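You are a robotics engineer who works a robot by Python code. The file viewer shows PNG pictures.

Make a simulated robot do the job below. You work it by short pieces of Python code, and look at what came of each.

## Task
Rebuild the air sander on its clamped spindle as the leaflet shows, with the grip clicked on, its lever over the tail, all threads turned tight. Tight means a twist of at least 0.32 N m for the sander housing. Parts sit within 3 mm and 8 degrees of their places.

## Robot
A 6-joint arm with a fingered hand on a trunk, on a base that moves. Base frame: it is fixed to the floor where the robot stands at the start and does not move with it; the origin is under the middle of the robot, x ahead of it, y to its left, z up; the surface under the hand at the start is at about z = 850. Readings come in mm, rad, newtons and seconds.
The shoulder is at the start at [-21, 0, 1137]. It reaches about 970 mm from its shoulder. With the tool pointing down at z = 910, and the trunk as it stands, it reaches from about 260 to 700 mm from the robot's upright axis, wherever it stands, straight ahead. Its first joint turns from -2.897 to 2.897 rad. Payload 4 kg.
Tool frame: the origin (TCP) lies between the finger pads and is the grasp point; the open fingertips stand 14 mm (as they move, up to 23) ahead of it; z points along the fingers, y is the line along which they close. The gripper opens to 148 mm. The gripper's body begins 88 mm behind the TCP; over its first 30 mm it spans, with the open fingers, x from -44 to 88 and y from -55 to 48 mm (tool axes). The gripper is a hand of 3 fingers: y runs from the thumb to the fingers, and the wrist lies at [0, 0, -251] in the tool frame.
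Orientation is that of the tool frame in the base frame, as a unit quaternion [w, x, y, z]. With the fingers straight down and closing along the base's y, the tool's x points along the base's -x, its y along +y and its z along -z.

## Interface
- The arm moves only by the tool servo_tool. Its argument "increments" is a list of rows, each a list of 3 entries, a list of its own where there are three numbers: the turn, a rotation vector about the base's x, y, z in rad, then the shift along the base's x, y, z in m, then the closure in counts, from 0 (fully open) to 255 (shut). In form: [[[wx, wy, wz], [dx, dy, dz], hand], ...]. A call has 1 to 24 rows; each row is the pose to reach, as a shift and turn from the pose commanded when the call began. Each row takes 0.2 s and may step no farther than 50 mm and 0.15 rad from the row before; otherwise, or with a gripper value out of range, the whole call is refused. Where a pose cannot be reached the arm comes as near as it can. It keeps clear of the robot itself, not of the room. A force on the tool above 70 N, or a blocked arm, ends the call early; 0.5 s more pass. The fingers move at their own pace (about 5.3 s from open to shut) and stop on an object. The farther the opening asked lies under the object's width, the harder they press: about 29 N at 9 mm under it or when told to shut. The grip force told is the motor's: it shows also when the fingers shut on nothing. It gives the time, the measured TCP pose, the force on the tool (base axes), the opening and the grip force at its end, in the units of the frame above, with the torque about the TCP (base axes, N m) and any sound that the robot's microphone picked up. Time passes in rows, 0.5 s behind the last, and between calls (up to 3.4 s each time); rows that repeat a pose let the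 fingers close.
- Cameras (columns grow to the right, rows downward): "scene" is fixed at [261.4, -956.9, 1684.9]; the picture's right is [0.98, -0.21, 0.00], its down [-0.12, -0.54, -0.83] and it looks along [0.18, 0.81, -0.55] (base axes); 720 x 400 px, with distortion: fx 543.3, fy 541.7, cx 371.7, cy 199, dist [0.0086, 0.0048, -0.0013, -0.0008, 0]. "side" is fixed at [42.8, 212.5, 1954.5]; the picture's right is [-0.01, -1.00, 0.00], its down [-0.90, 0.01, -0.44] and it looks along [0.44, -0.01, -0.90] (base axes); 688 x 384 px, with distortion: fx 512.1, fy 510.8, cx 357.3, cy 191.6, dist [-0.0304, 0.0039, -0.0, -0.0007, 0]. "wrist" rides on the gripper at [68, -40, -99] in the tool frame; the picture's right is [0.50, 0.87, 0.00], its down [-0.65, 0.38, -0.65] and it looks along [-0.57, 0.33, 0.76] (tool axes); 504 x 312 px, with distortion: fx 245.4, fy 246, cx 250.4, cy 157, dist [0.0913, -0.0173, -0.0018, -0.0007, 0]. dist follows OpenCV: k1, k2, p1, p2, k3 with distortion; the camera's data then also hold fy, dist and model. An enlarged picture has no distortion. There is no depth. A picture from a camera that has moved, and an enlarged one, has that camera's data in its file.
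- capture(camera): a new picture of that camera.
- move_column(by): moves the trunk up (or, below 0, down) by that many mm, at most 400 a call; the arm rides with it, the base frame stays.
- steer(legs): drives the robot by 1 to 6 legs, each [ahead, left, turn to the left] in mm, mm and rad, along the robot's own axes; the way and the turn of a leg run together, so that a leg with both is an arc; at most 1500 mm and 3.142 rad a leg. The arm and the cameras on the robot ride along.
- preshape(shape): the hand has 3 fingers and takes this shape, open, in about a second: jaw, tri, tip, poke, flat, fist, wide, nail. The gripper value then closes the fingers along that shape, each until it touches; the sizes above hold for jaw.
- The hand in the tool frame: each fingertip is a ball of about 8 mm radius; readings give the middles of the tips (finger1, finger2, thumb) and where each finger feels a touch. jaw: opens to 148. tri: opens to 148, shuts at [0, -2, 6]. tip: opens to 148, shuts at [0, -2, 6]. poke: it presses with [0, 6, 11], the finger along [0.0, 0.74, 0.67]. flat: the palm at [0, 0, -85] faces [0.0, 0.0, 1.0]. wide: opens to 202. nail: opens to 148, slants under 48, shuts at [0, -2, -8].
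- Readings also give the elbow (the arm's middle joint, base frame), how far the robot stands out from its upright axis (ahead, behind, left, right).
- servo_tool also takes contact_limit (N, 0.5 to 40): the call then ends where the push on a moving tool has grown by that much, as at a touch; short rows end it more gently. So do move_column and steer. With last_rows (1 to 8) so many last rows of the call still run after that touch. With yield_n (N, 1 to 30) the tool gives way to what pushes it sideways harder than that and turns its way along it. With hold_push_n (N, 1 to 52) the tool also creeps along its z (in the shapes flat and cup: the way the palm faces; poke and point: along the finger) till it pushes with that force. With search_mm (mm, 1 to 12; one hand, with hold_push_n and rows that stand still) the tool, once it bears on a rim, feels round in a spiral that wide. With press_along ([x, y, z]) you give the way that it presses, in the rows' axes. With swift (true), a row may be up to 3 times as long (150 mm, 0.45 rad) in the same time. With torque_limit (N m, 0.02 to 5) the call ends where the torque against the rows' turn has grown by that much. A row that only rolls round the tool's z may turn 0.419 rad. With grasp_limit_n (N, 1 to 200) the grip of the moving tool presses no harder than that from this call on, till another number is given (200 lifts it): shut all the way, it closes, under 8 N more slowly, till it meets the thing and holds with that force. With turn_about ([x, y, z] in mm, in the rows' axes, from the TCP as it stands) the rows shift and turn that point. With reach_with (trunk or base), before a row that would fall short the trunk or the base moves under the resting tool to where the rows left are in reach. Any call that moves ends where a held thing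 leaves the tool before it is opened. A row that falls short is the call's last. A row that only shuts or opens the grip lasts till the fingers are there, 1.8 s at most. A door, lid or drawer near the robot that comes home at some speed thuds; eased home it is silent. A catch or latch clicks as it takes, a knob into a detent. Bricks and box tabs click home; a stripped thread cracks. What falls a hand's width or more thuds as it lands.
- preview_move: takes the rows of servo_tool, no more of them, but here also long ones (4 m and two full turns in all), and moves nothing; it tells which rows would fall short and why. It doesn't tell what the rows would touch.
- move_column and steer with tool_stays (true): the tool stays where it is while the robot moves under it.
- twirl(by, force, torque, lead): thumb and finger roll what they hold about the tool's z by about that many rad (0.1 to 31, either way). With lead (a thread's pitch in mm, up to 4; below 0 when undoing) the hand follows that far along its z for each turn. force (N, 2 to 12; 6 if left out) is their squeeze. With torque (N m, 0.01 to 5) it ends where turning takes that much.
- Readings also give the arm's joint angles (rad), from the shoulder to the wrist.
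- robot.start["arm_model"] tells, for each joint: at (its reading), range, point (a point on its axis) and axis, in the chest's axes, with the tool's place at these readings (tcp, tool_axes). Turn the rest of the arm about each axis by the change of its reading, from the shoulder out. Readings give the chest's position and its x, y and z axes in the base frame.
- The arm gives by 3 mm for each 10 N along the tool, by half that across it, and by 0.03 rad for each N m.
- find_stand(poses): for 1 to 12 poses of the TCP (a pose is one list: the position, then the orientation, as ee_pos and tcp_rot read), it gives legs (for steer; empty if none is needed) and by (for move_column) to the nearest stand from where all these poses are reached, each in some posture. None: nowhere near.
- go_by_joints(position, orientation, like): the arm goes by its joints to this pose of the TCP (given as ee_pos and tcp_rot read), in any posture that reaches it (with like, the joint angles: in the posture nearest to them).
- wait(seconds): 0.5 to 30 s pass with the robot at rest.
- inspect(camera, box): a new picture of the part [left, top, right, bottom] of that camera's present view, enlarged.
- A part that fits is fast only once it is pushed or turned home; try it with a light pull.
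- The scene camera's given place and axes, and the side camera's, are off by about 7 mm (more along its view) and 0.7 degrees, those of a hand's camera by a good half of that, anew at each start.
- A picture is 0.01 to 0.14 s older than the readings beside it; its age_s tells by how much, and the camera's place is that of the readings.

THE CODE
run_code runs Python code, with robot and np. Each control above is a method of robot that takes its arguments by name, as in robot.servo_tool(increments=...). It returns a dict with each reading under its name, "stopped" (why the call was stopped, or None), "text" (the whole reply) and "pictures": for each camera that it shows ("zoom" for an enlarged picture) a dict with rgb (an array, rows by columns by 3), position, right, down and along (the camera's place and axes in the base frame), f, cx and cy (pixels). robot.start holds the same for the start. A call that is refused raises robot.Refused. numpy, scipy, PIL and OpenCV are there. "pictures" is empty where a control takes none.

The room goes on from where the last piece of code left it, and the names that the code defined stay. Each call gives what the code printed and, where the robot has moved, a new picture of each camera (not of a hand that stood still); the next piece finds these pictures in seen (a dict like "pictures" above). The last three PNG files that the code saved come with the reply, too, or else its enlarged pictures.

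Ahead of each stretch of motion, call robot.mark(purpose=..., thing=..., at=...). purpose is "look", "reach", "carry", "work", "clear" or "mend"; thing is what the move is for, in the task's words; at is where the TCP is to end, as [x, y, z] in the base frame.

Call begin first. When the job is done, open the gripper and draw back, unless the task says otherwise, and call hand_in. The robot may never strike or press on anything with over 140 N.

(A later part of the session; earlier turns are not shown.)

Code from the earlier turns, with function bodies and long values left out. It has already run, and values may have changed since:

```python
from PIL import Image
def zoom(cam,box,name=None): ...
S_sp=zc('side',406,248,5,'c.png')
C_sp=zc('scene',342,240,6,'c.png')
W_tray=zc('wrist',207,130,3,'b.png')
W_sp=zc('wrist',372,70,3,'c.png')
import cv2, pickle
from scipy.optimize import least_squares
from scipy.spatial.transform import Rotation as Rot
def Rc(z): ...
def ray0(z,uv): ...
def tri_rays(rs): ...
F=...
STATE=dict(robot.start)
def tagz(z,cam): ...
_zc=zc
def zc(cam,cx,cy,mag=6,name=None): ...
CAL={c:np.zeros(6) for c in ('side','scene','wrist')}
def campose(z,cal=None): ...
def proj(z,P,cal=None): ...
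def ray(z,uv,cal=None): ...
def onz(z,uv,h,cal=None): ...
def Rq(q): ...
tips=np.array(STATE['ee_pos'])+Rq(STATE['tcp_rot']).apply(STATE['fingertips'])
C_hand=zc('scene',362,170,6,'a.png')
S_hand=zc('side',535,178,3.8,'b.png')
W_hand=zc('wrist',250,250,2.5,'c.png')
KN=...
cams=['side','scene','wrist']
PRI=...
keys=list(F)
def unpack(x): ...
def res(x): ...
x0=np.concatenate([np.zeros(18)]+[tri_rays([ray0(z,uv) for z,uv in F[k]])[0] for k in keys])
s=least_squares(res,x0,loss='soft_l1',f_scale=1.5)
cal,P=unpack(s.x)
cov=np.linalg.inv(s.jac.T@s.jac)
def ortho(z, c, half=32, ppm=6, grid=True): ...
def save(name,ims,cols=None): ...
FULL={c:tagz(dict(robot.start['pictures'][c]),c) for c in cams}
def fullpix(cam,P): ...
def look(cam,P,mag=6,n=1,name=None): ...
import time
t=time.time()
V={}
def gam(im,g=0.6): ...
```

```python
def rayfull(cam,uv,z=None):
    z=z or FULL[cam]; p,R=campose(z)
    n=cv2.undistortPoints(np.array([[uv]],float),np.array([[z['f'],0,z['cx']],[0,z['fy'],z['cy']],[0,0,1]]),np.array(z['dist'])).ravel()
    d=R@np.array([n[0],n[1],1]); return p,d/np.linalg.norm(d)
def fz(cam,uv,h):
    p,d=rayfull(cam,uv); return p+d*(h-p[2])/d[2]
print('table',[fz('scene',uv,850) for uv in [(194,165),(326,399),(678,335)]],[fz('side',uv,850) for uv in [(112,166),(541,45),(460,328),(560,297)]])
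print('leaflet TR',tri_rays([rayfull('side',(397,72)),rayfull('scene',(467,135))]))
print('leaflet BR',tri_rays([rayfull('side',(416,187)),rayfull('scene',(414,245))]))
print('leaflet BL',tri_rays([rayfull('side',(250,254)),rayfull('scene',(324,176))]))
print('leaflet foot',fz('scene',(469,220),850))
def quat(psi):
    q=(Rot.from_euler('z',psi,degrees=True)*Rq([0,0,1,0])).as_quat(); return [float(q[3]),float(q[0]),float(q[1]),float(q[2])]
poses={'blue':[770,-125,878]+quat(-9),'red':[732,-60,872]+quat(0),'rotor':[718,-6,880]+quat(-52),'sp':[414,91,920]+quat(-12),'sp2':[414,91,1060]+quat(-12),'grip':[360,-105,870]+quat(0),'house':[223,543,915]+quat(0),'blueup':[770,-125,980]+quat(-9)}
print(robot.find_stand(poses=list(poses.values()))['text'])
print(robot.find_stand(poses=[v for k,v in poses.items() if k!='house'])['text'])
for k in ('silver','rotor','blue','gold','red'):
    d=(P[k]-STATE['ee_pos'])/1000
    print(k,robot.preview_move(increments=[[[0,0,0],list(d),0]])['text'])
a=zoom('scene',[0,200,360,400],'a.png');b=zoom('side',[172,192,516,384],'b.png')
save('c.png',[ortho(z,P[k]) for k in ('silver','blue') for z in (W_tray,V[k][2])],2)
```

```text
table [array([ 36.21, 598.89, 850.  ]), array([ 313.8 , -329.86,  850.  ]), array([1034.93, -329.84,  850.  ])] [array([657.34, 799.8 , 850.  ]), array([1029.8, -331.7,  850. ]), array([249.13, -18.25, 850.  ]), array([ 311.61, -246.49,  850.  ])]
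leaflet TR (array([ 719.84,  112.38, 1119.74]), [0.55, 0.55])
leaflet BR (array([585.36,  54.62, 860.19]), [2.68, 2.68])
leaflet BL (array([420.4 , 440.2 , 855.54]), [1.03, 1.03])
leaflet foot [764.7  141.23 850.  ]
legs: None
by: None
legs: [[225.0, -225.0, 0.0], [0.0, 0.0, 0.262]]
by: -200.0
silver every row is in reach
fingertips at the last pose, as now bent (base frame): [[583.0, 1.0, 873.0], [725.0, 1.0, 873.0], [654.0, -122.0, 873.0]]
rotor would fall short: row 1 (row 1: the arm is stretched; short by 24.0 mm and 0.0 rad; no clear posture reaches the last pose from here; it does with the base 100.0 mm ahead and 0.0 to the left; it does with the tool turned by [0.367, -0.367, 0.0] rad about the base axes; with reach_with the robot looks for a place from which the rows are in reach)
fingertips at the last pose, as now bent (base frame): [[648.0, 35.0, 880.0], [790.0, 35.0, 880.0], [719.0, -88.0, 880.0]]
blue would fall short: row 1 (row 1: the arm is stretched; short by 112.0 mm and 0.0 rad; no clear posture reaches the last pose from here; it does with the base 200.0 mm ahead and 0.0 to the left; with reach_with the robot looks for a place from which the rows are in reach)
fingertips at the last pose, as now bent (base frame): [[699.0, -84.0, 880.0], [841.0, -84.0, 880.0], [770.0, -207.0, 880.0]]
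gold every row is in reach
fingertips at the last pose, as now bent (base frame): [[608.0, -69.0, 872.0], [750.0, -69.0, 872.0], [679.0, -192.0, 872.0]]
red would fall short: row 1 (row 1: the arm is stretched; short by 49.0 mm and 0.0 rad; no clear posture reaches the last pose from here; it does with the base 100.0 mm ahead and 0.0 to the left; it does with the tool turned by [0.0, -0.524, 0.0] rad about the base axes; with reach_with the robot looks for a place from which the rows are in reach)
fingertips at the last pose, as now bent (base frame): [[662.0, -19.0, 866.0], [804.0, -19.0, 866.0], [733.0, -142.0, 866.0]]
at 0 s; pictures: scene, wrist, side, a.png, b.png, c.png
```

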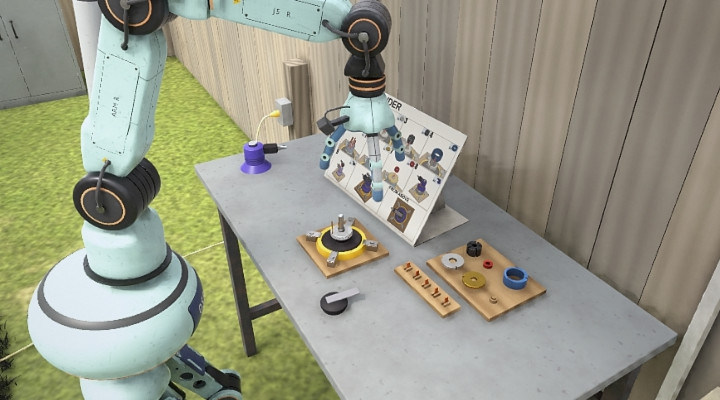

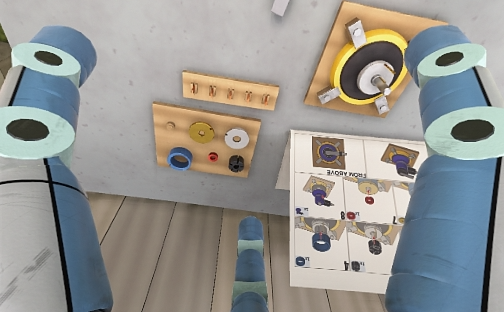

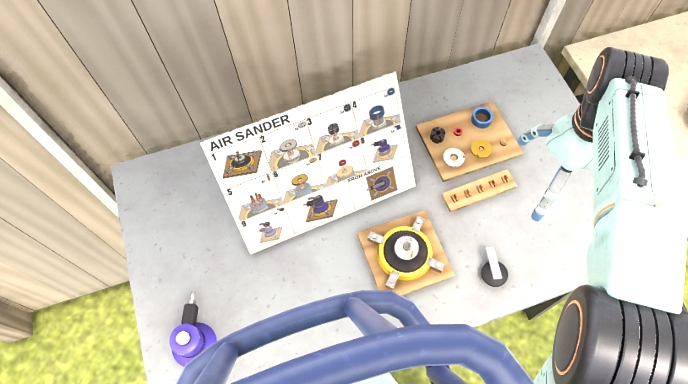

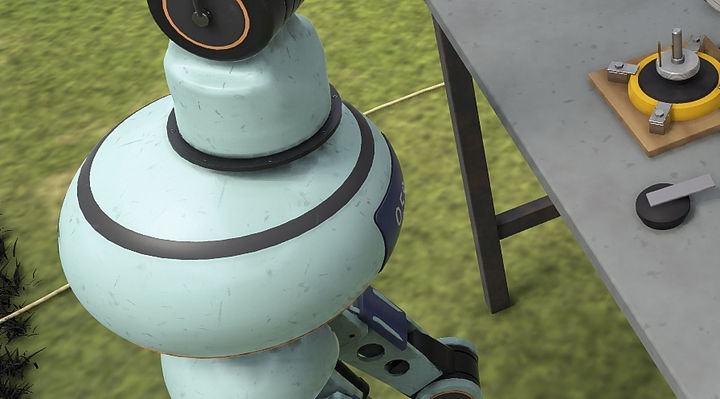

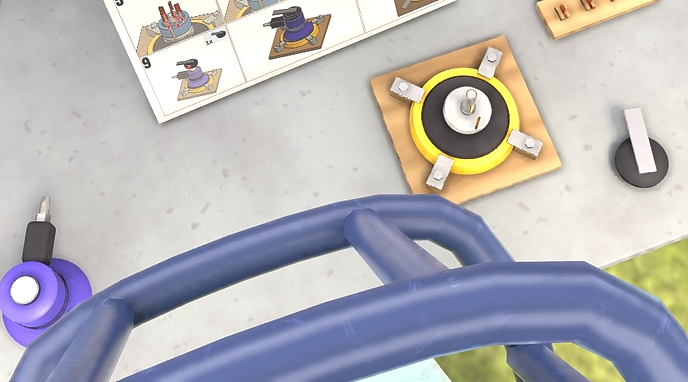

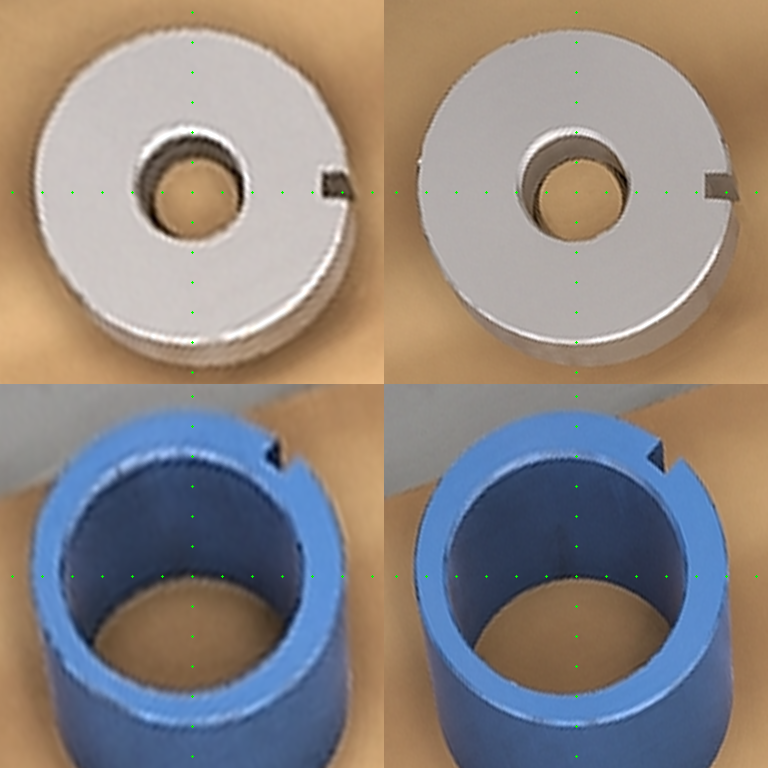

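```python
tagz(a,'scene')
sil=[(59,230),(66,275),(100,325),(150,350),(215,357),(280,346),(340,313),(385,262),(402,200),(392,150),(365,113),(130,115),(90,150),(66,190)]
ax=np.array([0.1202,0,0.9927])
def rs(x):
    c=np.array([x[0],0,x[1]]);out=[]
    T=np.eye(3)/x[2]+np.outer(ax,ax)*(1/x[3]-1/x[2])
    for uv in sil:
        o,d=ray(a,uv);o=T@(o-c);d=T@d;d/=np.linalg.norm(d);out.append((np.linalg.norm(np.cross(o,d))-1)*150)
    return out
s=least_squares(rs,[-70,870,170,100]);print(s.x,s.fun)
print('table leg foot',onz(a,(497,312),0),'wheel',onz(a,(450,360),250),onz(a,(450,360),150))
print('edge',onz(a,[(430,0),(548,199),(653,398)],850))
for ks in (['blue','blueup','sp','sp2'],['blue','sp'],['blue','blueup'],['blue','sp','house'],['blue','sp','grip'],['house','sp','sp2','grip']):
    print(ks,robot.find_stand(poses=[poses[k] for k in ks])['text'].replace('\n',' '))
```

```text
[-85.33 850.65 169.3  129.06] [-0.82 -0.64  1.36  0.44 -0.9   0.42 -0.08 -0.15 -0.95  0.04  1.22 -0.99  0.38  0.62]
table leg foot [104.45 556.13   0.  ] wheel [ 51.02 249.92 250.  ] [ 36.39 333.45 150.  ]
edge [[ 107.88  381.51  850.  ]
 [ 243.16  -54.97  850.  ]
 [ 318.45 -332.53  850.  ]]
['blue', 'blueup', 'sp', 'sp2'] legs: [[225.0, -150.0, 0.0]] by: -100.0
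['blue', 'sp'] legs: [[225.0, -150.0, 0.0]] by: -100.0
['blue', 'blueup'] legs: [[300.0, -75.0, 0.0], [0.0, 0.0, 0.262]] by: -200.0
['blue', 'sp', 'house'] legs: [[225.0, 0.0, 0.0], [0.0, 0.0, 0.262]] by: -200.0
['blue', 'sp', 'grip'] legs: [[150.0, 0.0, 0.0]] by: -100.0
['house', 'sp', 'sp2', 'grip'] legs: [] by: 0.0
at 0 s; pictures: scene, wrist, side
```

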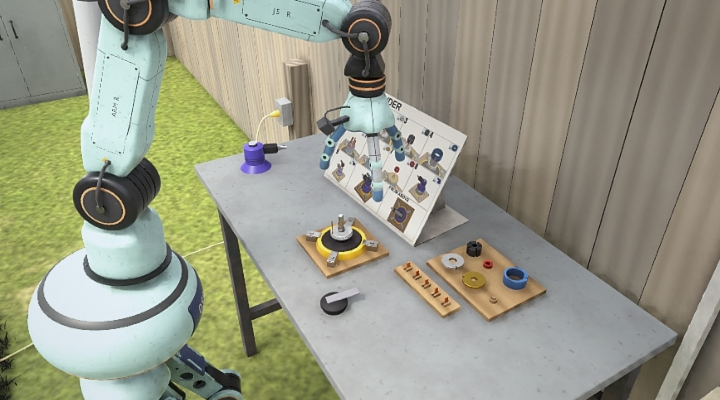

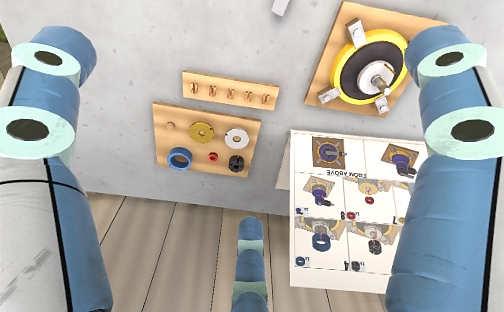

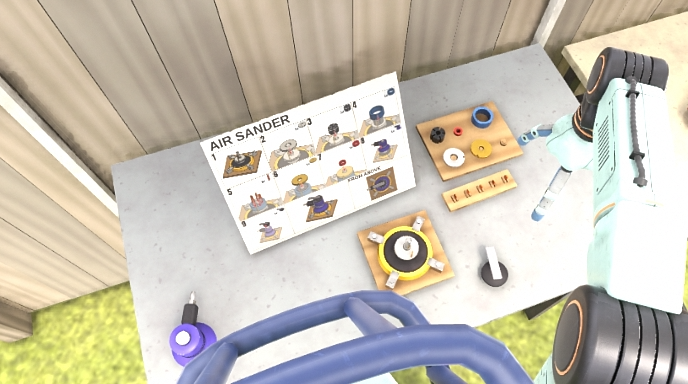

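```python
from scipy.ndimage import map_coordinates, gaussian_filter1d
PAR={};PRIOR={};OBS={}
def addpar(n,v,sig,mean=None):
    PAR[n]=np.array(v,float);PRIOR[n]=(np.array(v if mean is None else mean,float),np.ones(len(v))*np.array(sig,float))
for c in cams: addpar('cal_'+c,list(CAL[c])+[0],list(PRI[c])+[0.002],np.zeros(7))
def stname(z):
    n='st_%s_%.1f'%(z['cam'],z['t']) if z['cam']=='wrist' else 'st_%s_%s'%(z['cam'],tuple(float(v) for v in np.round(z['position'],1)))
    if n not in PAR: addpar(n,np.zeros(6),[.2,.2,.2,.001,.001,.001] if z['cam']!='scene' else 1e-6)
    return n
def rodr(w): return cv2.Rodrigues(np.asarray(w,float))[0]
def campose(z,cal=None):
    c=PAR['cal_'+z['cam']];s=PAR[stname(z)]
    p=np.array(z['position'])+z['R0']@c[:3];R=z['R0']@rodr(c[3:6]);Rs=rodr(s[3:])
    o=z['ee'] if z['cam']=='wrist' else p
    return o+Rs@(p-o)+s[:3],Rs@R
def foc(z): return z['f']*(1+PAR['cal_'+z['cam']][6])
def proj(z,Pw,cal=None):
    p,R=campose(z); X=(np.asarray(Pw,float)-p)@R;f=foc(z)
    return np.stack([z['cx']+f*X[...,0]/X[...,2], z['cy']+f*X[...,1]/X[...,2]],-1)
def ray(z,uv,cal=None):
    p,R=campose(z); uv=np.asarray(uv,float);f=foc(z)
    d=np.stack([(uv[...,0]-z['cx'])/f,(uv[...,1]-z['cy'])/f,np.ones(uv.shape[:-1])],-1)@R.T
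    return p,d/np.linalg.norm(d,axis=-1,keepdims=True)
def deps(z): return ['cal_'+z['cam'],stname(z)]
COV={}
def solve(free=None,iters=5,obs=None,verbose=False):
    names=[n for n in PAR if free is None or n in free];off={};N=0
    for n in names: off[n]=N;N+=len(PAR[n])
    for it in range(iters):
        H=np.zeros((N,N));g=np.zeros(N);tot=0
        for n in names:
            m,sg=PRIOR[n];i=np.arange(off[n],off[n]+len(m));H[i,i]+=1/sg**2;g[i]+=(PAR[n]-m)/sg**2
        for k,(fn,dp,w) in OBS.items():
            if obs is not None and k not in obs: continue
            dp=[d for d in dp if d in off]
            if not dp: continue
            r=fn();J=[];idx=[]
            for d in dp:
                for j in range(len(PAR[d])):
                    e=1e-6;PAR[d][j]+=e;J.append((fn()-r)/e);PAR[d][j]-=e;idx.append(off[d]+j)
            J=np.array(J).T;W=w/(1+(r/2)**2);tot+=(W*r*r).sum()
            H[np.ix_(idx,idx)]+=J.T@(J*W[:,None]);g[idx]+=J.T@(W*r)
        D=1/np.sqrt(np.diag(H));Hi=np.linalg.inv(H*D[:,None]*D)*D[:,None]*D;dx=-Hi@g
        for n in names: PAR[n]+=dx[off[n]:off[n]+len(PAR[n])];COV[n]=np.sqrt(np.diag(Hi))[off[n]:off[n]+len(PAR[n])]
        if verbose: print(it,tot)
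def findedges(z,uv,nrm,rng,thr=6,tw=1):
    im=z.get('imf')
    if im is None: im=z['rgb'].astype(np.float32)
    s=np.arange(-rng-2,rng+2.01,0.25);tg=np.stack([-nrm[:,1],nrm[:,0]],1)
    prof=0
    for o in np.arange(-tw,tw+1):
        q=uv[:,None,:]+s[None,:,None]*nrm[:,None,:]+o*tg[:,None,:]
        prof=prof+np.stack([map_coordinates(im[...,c],[q[...,1],q[...,0]],order=1,mode='nearest') for c in range(3)],-1)/(2*tw+1)
    gr=np.linalg.norm(gaussian_filter1d(prof,3.0,axis=1,order=1),axis=-1)*4
    gr[:,:8]=0;gr[:,-8:]=0
    i=gr.argmax(1);ar=np.arange(len(i));ok=(i>8)&(i<len(s)-9)&(gr[ar,i]>thr)
    i=np.clip(i,1,len(s)-2);a,b,c=gr[ar,i-1],gr[ar,i],gr[ar,i+1]
    sub=s[i]+0.25*0.5*(a-c)/np.minimum(a-2*b+c,-1e-6)
    e=uv+sub[:,None]*nrm;Hh,Ww=im.shape[:2]
    ok&=(uv[:,0]>rng+2)&(uv[:,0]<Ww-rng-3)&(uv[:,1]>rng+2)&(uv[:,1]<Hh-rng-3)
    return e,ok
EDG={}
def addcurve(key,z,curve,ts,pdeps,rng=4,sig=0.35,neff=10,thr=6,dt=1e-3):
    uv=proj(z,curve(ts));tg=proj(z,curve(ts+dt))-uv;tg/=np.linalg.norm(tg,axis=1,keepdims=True)
    nrm=np.stack([tg[:,1],-tg[:,0]],1)
    e,ok=findedges(z,uv,nrm,rng,thr)
    key=(key,z['id'])
    if ok.sum()<3: OBS.pop(key,None);EDG.pop(key,None);return 0
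    e,nrm,ts=e[ok],nrm[ok],ts[ok]
    OBS[key]=(lambda:((proj(z,curve(ts))-e)*nrm).sum(1)/sig,deps(z)+pdeps,min(1,neff/len(ts)))
    EDG[key]=(z,curve,ts,e);return ok.sum()
def addpoint(key,z,fn,uv,pdeps,sig=1):
    uv=np.array(uv,float);OBS[(key,z['id'])]=(lambda:((proj(z,fn())-uv)/sig).ravel(),deps(z)+pdeps,1)
def circ(c,r,t,dz=0): return np.stack([c[0]+r*np.cos(t),c[1]+r*np.sin(t),c[2]+dz+0*t],-1)
def azel(z,c):
    d=campose(z)[0]-c[:3];return np.arctan2(d[1],d[0]),np.arctan2(d[2],np.hypot(d[0],d[1]))
def farrim(z,n,rng=4,ch=0.6,span=80):
    az,el=azel(z,PAR[n]);ts=az+np.pi+np.radians(np.linspace(-span,span,80))
    def cv(t):
        top=(np.cos(t-az-np.pi)/np.tan(el)>1)
        p=PAR[n];return circ(p,p[3]-ch*top,t,-ch*(~top))
    return addcurve(n+'_far',z,cv,ts,[n],rng,dt=1e-6)
def nearbot(z,n,rng=4,span=75):
    az,el=azel(z,PAR[n]);ts=az+np.radians(np.linspace(-span,span,60))
    return addcurve(n+'_bot',z,lambda t:circ(PAR[n],PAR[n][3],t,-PAR[n][4]),ts,[n],rng)
def sides(z,n,rng=3,a=0.15,b=0.85):
    for sg in (-1,1):
        def cv(t,sg=sg):
            p=PAR[n];d=campose(z)[0]-p[:3];an=np.arctan2(d[1],d[0])+sg*np.arccos(p[3]/np.hypot(d[0],d[1]))
            return circ(p,p[3],an+0*t,-t*p[4])
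        addcurve(n+'_side%d'%sg,z,cv,np.linspace(a,b,20),[n],rng,neff=4)
def overlay(z,c=None,half=110,sc=2,extra=()):
    im=cv2.resize(z['rgb'],None,fx=sc,fy=sc,interpolation=cv2.INTER_CUBIC)
    def dot(p,col):
        x,y=np.round((p+.5)*sc-.5).astype(int)
        if 0<=x<im.shape[1] and 0<=y<im.shape[0]: im[y,x]=col
    for k,(zz,cv,ts,e) in EDG.items():
        if zz is z and k in OBS:
            for p in e: dot(p,(255,0,0))
            for p in proj(z,cv(ts)): dot(p,(0,255,0))
    for E in extra:
        for p in proj(z,E): dot(p,(255,0,255))
    if c is not None:
        u,v=(proj(z,c[:3])*sc).astype(int);h=half*sc
        im=np.pad(im,((h,h),(h,h),(0,0)))[v:v+2*h,u:u+2*h]
    return im
for k,r,h in (('silver',26,5.5),('gold',26,5.5),('blue',26,20),('rotor',17.5,20),('red',11.5,8)):
    addpar(k,list(P[k])+[r,h],[10,10,10,1,3])
addpar('shaft',list(P['shaft'])+[6,16],[10,10,10,1,.001])
for z,uv,p,sg in KN: addpoint('tip%d'%uv[0],z,lambda p=p:p,uv,[],sg)
for k in ('b1','b2','b3','b4','house','tailtip','lev1','lev2','lev3','lev4','v1','v5','pin','peg','shaft'):
    if k not in PAR: addpar(k,P[k],30)
    for z,uv in F[k]: addpoint(k,z,lambda k=k:PAR[k][:3],uv,[k],1.0)
OBS['level']=(lambda:np.array([(PAR[a][2]-PAR[b][2])/0.05 for a,b in (('b1','b2'),('b2','b3'),('b3','b4'),('v1','v5'),('lev1','lev2'),('lev3','lev4'))]),['b1','b2','b3','b4','v1','v5','lev1','lev2','lev3','lev4'],1)
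print(tri_rays([ray(S_sp,(341,206)),ray(C_sp,(356,190))]), np.linalg.norm(onz(S_sp,(231,206),876)-onz(S_sp,(453,210),876)))
for rng in (5,3,2):
    for k in ('silver','gold','blue','rotor','red'):
        for z in V[k]:
            farrim(z,k,rng);nearbot(z,k,rng)
            if k in('blue','rotor'): sides(z,k,rng)
    solve(iters=4)
for n in PAR:
    if not n.startswith('st'): print(n,PAR[n] if not n.startswith('cal') else (PAR[n][:3],PAR[n][3:]*1000),COV[n][:3])
save('a.png',[overlay(z,PAR[k]-[0,0,PAR[k][4]/2,0,0],90) for k in ('silver','blue','rotor') for z in V[k]],3)
```

```text
(array([413.74,  91.7 , 881.96]), [0.21, 0.21]) 99.19768837069444
cal_side (array([ 0.69,  3.52, -2.12]), array([-2.57,  7.85, -0.55, -0.93])) [2.36 2.09 4.19]
cal_scene (array([-0.55, -6.75,  1.83]), array([ 5.4 ,  0.5 , -2.94, -1.45])) [2.59 1.86 4.55]
cal_wrist (array([2.14, 0.44, 1.56]), array([ 3.  , -5.28, -3.69, -0.5 ])) [0.79 0.7  1.25]
silver [653.41 -41.04 879.78  25.89   7.34] [1.25 1.12 1.69]
gold [ 678.49 -111.48  878.54   26.16    5.82] [1.31 1.1  1.69]
blue [ 770.64 -125.64  886.82   26.07   22.06] [1.65 1.28 1.72]
rotor [719.06  -7.51 886.6   17.79  21.86] [1.5  1.28 1.71]
red [733.23 -61.31 873.06  10.96   8.52] [1.53 1.24 1.76]
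shaft [414.37  90.41 951.49   6.    16.  ] [0.98 1.25 1.41]
b1 [448.91 159.48 886.64] [1.17 1.54 1.6 ]
b2 [483.47  56.28 886.64] [1.01 1.2  1.6 ]
b3 [380.75  21.44 886.64] [0.95 1.1  1.6 ]
b4 [345.89 124.61 886.64] [1.16 1.44 1.6 ]
house [222.4  541.83 934.78] [2.25 3.2  2.  ]
tailtip [320.99 539.22 911.35] [2.12 3.17 2.08]
lev1 [419.01 -88.38 882.36] [0.85 0.95 1.58]
lev2 [ 422.11 -107.4   882.35] [0.85 0.93 1.58]
lev3 [ 350.09 -117.22  875.72] [0.92 0.97 1.59]
lev4 [347.46 -97.63 875.72] [0.93 0.98 1.59]
v1 [548.28 -33.85 885.16] [1.   1.05 1.62]
v5 [ 597.   -160.6   885.16] [1.09 1.03 1.62]
pin [391.72  83.2  944.08] [0.99 1.24 1.43]
peg [ 699.85 -172.2   874.95] [1.44 1.2  1.76]
at 0 s; pictures: a.png
```

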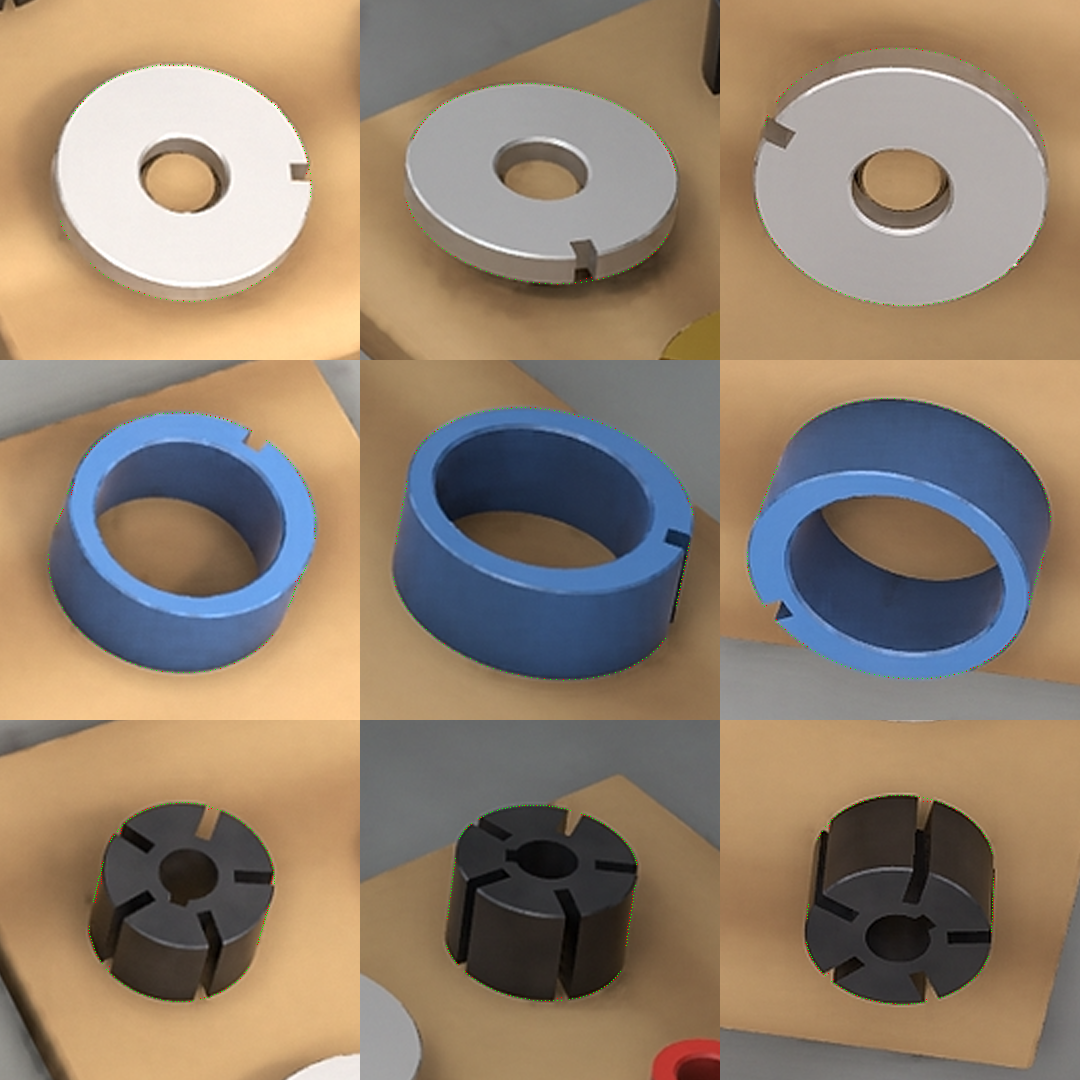

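```python
def uncrop(z,uv,k): return (z['rgb'].shape[1]//2-120+(uv[0]-480*k+.5)/2-.5, z['rgb'].shape[0]//2-130+(uv[1]+.5)/2-.5)
for nm,uvs in (('pinbase',[(280,413),(618,377),(1245,37)]),('keytop',[(256,277),(692,245),(1252,244)]),('pintop',[(300,344),(611,229),(1363,149)]),('shafttop',[(254,205),(716,160),(1282,354)])):
    print(nm,*tri_rays([ray(z,uncrop(z,uv,k)) for k,(z,uv) in enumerate(zip(V['shaft'],uvs))]))
VP=[look('side',[414,90,880],6),look('scene',[414,90,890],6),look('wrist',[414,90,880],4)]
addpar('pad',[414.4,90.4,878,49.6],[5,5,10,3])
addpar('flange',[414.4,90.4,908,26,10],[5,5,10,3,.001])
print(onz(C_sp,(357,270),878),onz(C_sp,(235,193),878),onz(C_sp,(477,190),878))
tt=np.linspace(0,2*np.pi,200)
save('a.png',[overlay(z,np.array([414,90,895]),140,extra=[circ(PAR['pad'],49.6,tt),circ(PAR['flange'],26,tt)]) for z in VP],3)
```

```text
pinbase [391.75  82.8  907.11] [0.32, 0.06, 0.27]
keytop [408.42  88.58 933.11] [0.33, 0.32, 0.08]
pintop [391.81  82.94 943.72] [0.1, 0.02, 0.1]
shafttop [414.49  90.33 952.  ] [0.14, 0.13, 0.18]
[406.71  44.63 878.  ] [366.36 104.02 878.  ] [463.18  85.48 878.  ]
at 0 s; pictures: a.png
```

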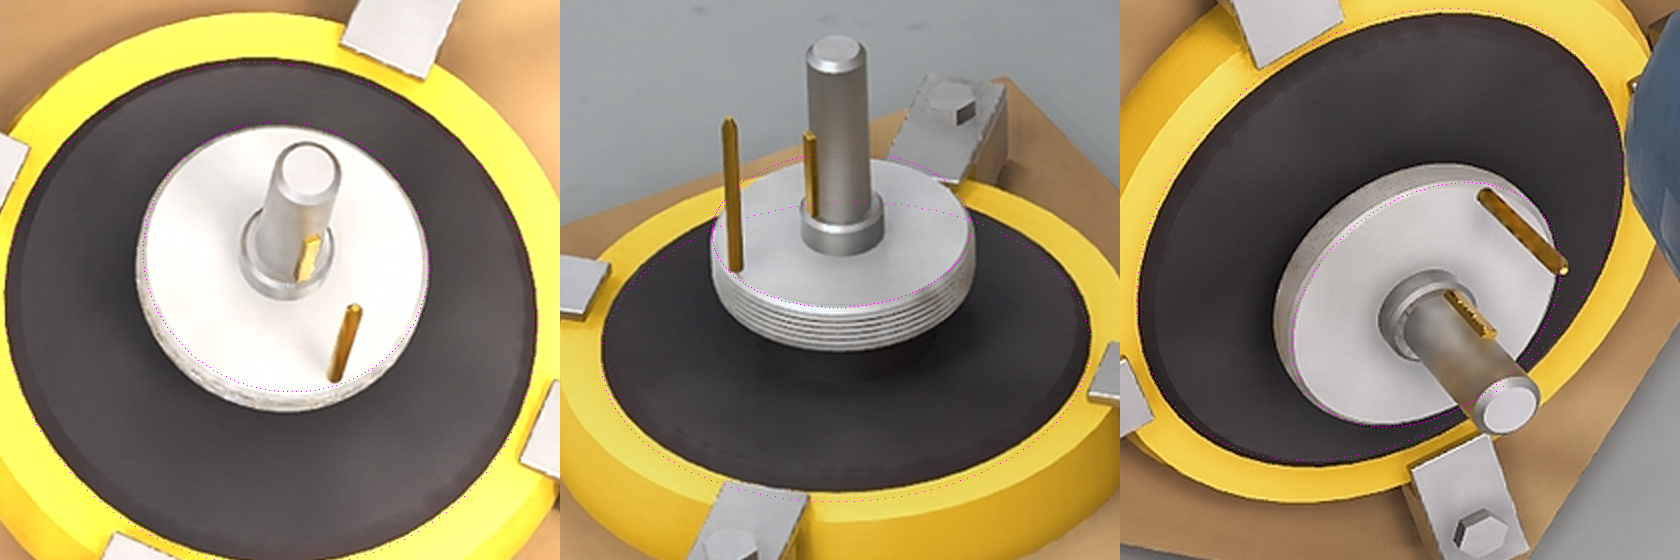

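```python
PAR['pad'][2]=880
addpar('pin',list(PAR['pin'][:3])+[1.5,36],[10,10,10,.3,.001])
def padedge(z,rng=4,span=180):
    az,el=azel(z,PAR['pad']);ts=az+np.radians(np.linspace(-span,span,150))
    uo=proj(z,circ(PAR['pad'],PAR['pad'][3]+3,ts));ui=proj(z,circ(PAR['pad'],PAR['pad'][3]-4,ts))
    def col(u): return np.stack([map_coordinates(z['rgb'][...,c].astype(float),[u[:,1],u[:,0]],order=1) for c in range(3)],-1)
    co,ci=col(uo),col(ui);ok=(co[:,0]>1.5*co[:,2])&(co[:,0]>70)&(ci.max(1)<110)&(np.ptp(ci,axis=1)<25)
    if ok.sum()<5: return 0
    return addcurve('pad',z,lambda t:circ(PAR['pad'],PAR['pad'][3],t),ts[ok],['pad'],rng,neff=15)
for k,(z,uv) in enumerate(zip(V['shaft'],[(254,205),(716,160),(1282,354)])): addpoint('shafttop',z,lambda:PAR['shaft'][:3],uncrop(z,uv,k),['shaft'],0.6)
for rng in (4,2):
    for z in VP: padedge(z,rng);sides(z,'shaft',2,.3,1.0);sides(z,'pin',2,.2,.9)
    solve(iters=3)
def report(ns=None):
    for n in (ns or PAR):
        if ns or not n.startswith('st'): print(n,PAR[n] if n[:3] not in('cal','st_') else (PAR[n][:3],PAR[n][3:]*1000),COV[n][:3])
report(['cal_side','cal_scene','cal_wrist','pad','shaft','pin','silver','gold','rotor','blue','red','v1','v5'])
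d=PAR['pin'][:2]-PAR['shaft'][:2];print(np.hypot(*d),np.degrees(np.arctan2(d[1],d[0]))%360)
def polar(z,c,a0,r0,r1,da=20,ppd=12,ppm=24,dz=0):
    A,Rr=np.meshgrid(np.radians(a0+np.arange(-da*ppd,da*ppd+1)/ppd),np.arange(r1,r0,-1/ppm))
    uv=proj(z,np.stack([c[0]+Rr*np.cos(A),c[1]+Rr*np.sin(A),c[2]+dz+0*A],-1)).astype(np.float32)
    im=cv2.remap(z['rgb'],uv[...,0],uv[...,1],cv2.INTER_CUBIC)
    for k in range(-da,da+1): im[-(12 if k%5==0 else 5):,(k+da)*ppd]=(0,255,0)
    im[::4,da*ppd]=(255,0,0)
    return im
save('a.png',[polar(z,PAR[k],a0,19,28,15) for k,a0 in (('silver',271),('gold',149),('blue',321)) for z in V[k]],3)
VV=[look(c,(PAR['v1']+PAR['v5'])/2,6 if c!='wrist' else 5) for c in cams]
save('b.png',[overlay(z,(PAR['v1']+PAR['v5'])/2-[0,0,10],50,5) for z in VV])
save('c.png',[gam(polar(z,PAR['rotor'],158+180,4,20,180,4,12)) for z in V['rotor']],1)
```

```text
cal_side (array([ 0.08,  2.14, -2.19]), array([-4.11,  8.55, -1.05, -0.88])) [2.2  1.67 4.01]
cal_scene (array([-0.23, -7.74,  1.9 ]), array([ 4.21,  0.09, -2.85, -1.24])) [2.49 1.44 4.45]
cal_wrist (array([2.34, 0.74, 1.16]), array([ 4.58, -5.67, -4.26,  0.02])) [0.74 0.63 1.12]
pad [414.29  90.28 879.79  49.73] [0.9  1.15 1.51]
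shaft [414.32  90.32 951.39   5.96  16.  ] [0.87 1.12 1.26]
pin [391.55  82.58 943.9    1.46  36.  ] [0.88 1.11 1.33]
silver [653.1  -41.32 879.37  25.91   7.25] [1.13 1.04 1.56]
gold [ 678.18 -111.76  878.2    26.18    5.72] [1.2  1.04 1.56]
rotor [718.72  -7.76 886.13  17.79  21.84] [1.38 1.2  1.57]
blue [ 770.3  -125.89  886.48   26.07   22.03] [1.53 1.22 1.57]
red [732.89 -61.57 872.66  10.96   8.49] [1.4  1.17 1.61]
v1 [547.99 -34.18 884.94] [0.89 0.97 1.53]
v5 [ 596.74 -160.9   884.94] [0.99 0.97 1.53]
24.050215160826216 198.7551570305087
at 0 s; pictures: a.png, b.png, c.png
```

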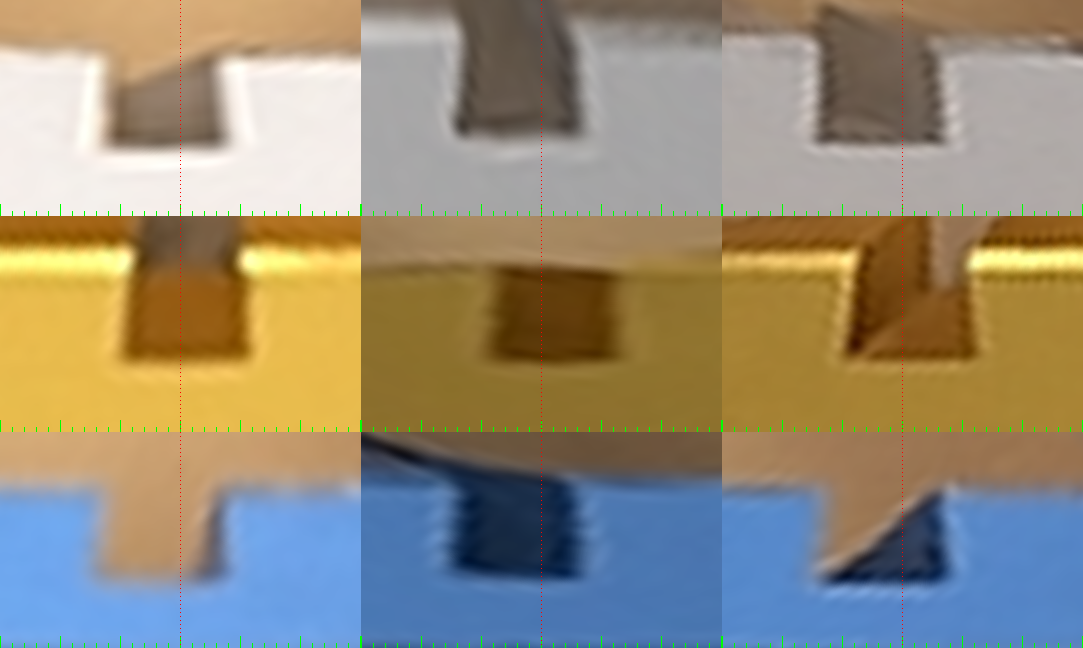

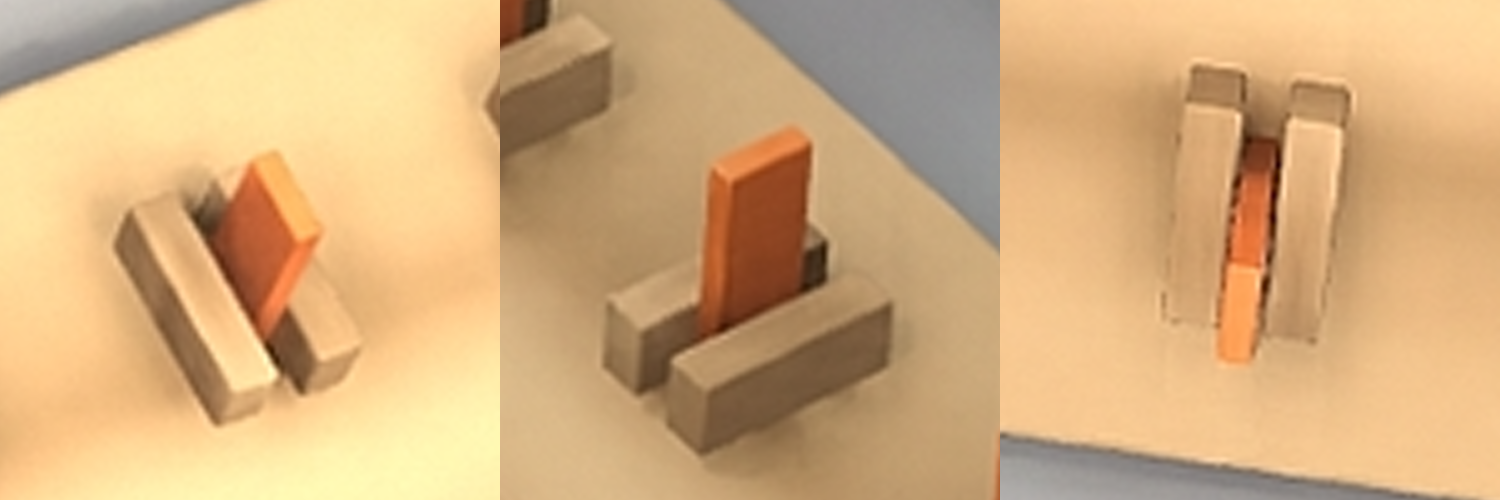

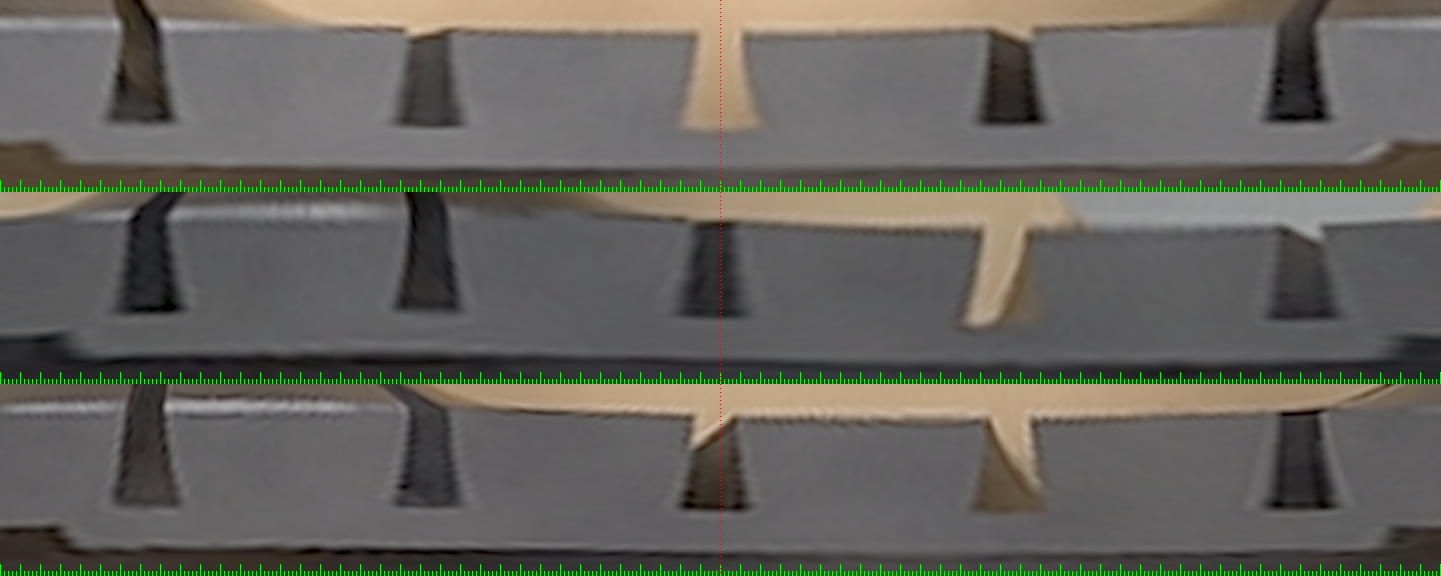

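```python
ANG={'silver':269.3,'gold':149.8,'blue':319.2,'rotor':157.2}
LOG=[]
def psi_of(q):
    R=Rq(q)*Rq([0,0,1,0]).inv();M=R.as_matrix()
    return np.degrees(np.arctan2(M[1,0]-M[0,1],M[0,0]+M[1,1])),np.degrees(M[:2,2])
def upd(r,quiet=False):
    for k,v in r.items():
        if k!='pictures': STATE[k]=v
    LOG.append({k:v for k,v in r.items() if k!='pictures'})
    for c,z in (r.get('pictures') or {}).items():
        if c in cams: FULL[c]=tagz(dict(z),c)
    if not quiet: print(r['text']);print('psi,tilt',psi_of(STATE['tcp_rot']))
    return r
def refresh():
    for c in cams: FULL[c]=tagz(dict(robot.capture(camera=c)['pictures'][c]),c)
robot.mark(purpose='reach',thing='front end plate (silver) of the air sander',at=[653,-41,882])
r=upd(robot.steer(legs=[[95,-145,0.29]]))
refresh()
for c in cams: print(c,FULL[c]['position'],FULL[c]['along'])
```

```text
time: 2.3
ee_pos: [565.1, -132.5, 1201.8]
tcp_rot: [0.001, -0.144, 0.99, 0.0]
force: [0.8, 0.5, 0.4]
wrist_torque: [0.0, -0.01, 0.0]
grip_width: 147.8
finger_force: 0.0
shape: jaw
fingertips: [[71.1, 41.2, 5.9], [-71.6, 40.7, 5.7], [-1.1, -81.3, 5.8]]
joint angles: [0.307, 0.127, 0.0, 1.55, 0.037, 1.349, -1.885]
elbow: [218.9, -124.3, 1490.8]
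trunk travel left (down, up): [-285.0, 32.0]
robot x, y, heading: [115.8, -131.5, 0.294]
stands out: [516.0, 270.0, 359.0, 260.0]
chest position: [64.5, -145.6, 1140.4]
chest axes: [[0.9511, 0.2843, -0.1204], [-0.2864, 0.9581, 0.0002], [0.1155, 0.0343, 0.9927]]
psi,tilt (np.float64(16.551785654150404), array([-0.11, -0.02]))
side [  42.8  212.5 1954.5] [ 0.44 -0.01 -0.9 ]
scene [ 261.4 -956.9 1684.9] [ 0.18  0.81 -0.55]
wrist [ 512.3 -190.4 1300.8] [ 0.45  0.48 -0.76]
at 2 s; pictures: scene, wrist, side
```

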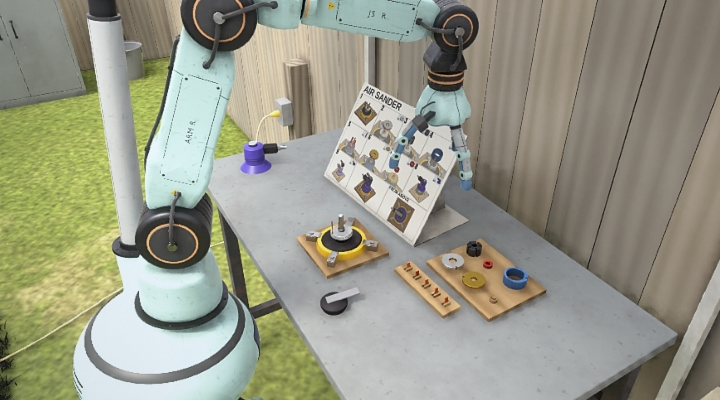

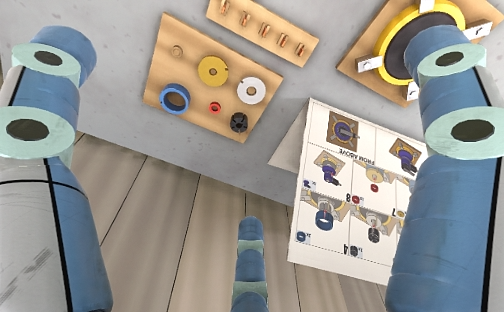

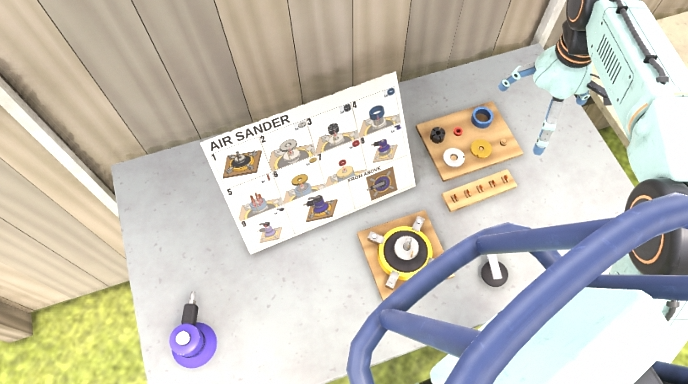

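```python
for n in PAR:
    if n.startswith('st_side'): PAR['cal_side'][:3]+=FULL['side']['R0'].T@PAR[n][:3];PAR['cal_side'][3:6]+=FULL['side']['R0'].T@PAR[n][3:];addpar(n,np.zeros(6),1e-6)
def fitparts(zs,rngs=(8,4,2),free=None):
    for rng in rngs:
        for k,z in zs:
            f=max(1,z['f']/np.linalg.norm(campose(z)[0]-PAR[k][:3])/3.5)
            if k=='pad': padedge(z,rng*f);continue
            farrim(z,k,rng*f);nearbot(z,k,rng*f)
            if k in('blue','rotor'): sides(z,k,rng*f)
        solve(iters=3,free=free)
zs=[(k,look('wrist',PAR[k][:3])) for k in ('silver','gold','blue','rotor','red')]+[('pad',look('wrist',PAR['pad'][:3],4))]
fitparts(zs)
report(['cal_side','cal_scene','cal_wrist','pad','silver','blue']+[n for n in PAR if n.startswith('st_wrist')])
tips=np.array(STATE['ee_pos'])+Rq(STATE['tcp_rot']).apply(STATE['fingertips'])
def ballring(z,c,r=8):
    p,R=campose(z);d=(c-p)/np.linalg.norm(c-p);a=np.cross(d,[0,0,1]);a/=np.linalg.norm(a);b=np.cross(d,a)
    return c+r*(np.cos(tt)[:,None]*a+np.sin(tt)[:,None]*b)
zh=[look('side',tips.mean(0)+[0,20,0],4),look('scene',tips.mean(0),6)]
save('a.png',[overlay(z,extra=[ballring(z,t) for t in tips]) for z in zh],1)
S_h2=look('side',[250,541,900],4.5,name='b.png')
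VV2=look('wrist',(PAR['v1']+PAR['v5'])/2,4.5,name='c.png')
```

```text
cal_side (array([ 1.77,  0.62, -0.66]), array([-5.36,  7.84, -0.48, -0.62])) [1.78 1.49 3.09]
cal_scene (array([-0.95, -7.66,  5.85]), array([ 4.4 ,  0.61, -2.29, -1.98])) [2.04 1.29 3.52]
cal_wrist (array([1.98, 0.95, 1.62]), array([ 4.88, -4.9 , -4.12, -0.13])) [0.68 0.59 1.02]
pad [414.32  89.85 880.66  49.62] [0.69 0.76 1.05]
silver [652.38 -41.45 880.09  25.85   7.21] [0.78 0.83 1.06]
blue [ 769.23 -125.75  887.04   26.01   21.93] [1.01 1.03 1.07]
st_wrist_0.0 (array([-0.06,  0.03, -0.19]), array([-0.03,  0.28, -0.38])) [0.19 0.19 0.17]
st_wrist_2.3 (array([0.06, 0.01, 0.19]), array([-0.27, -0.32,  0.34])) [0.19 0.19 0.17]
at 2 s; pictures: a.png, b.png, c.png
```

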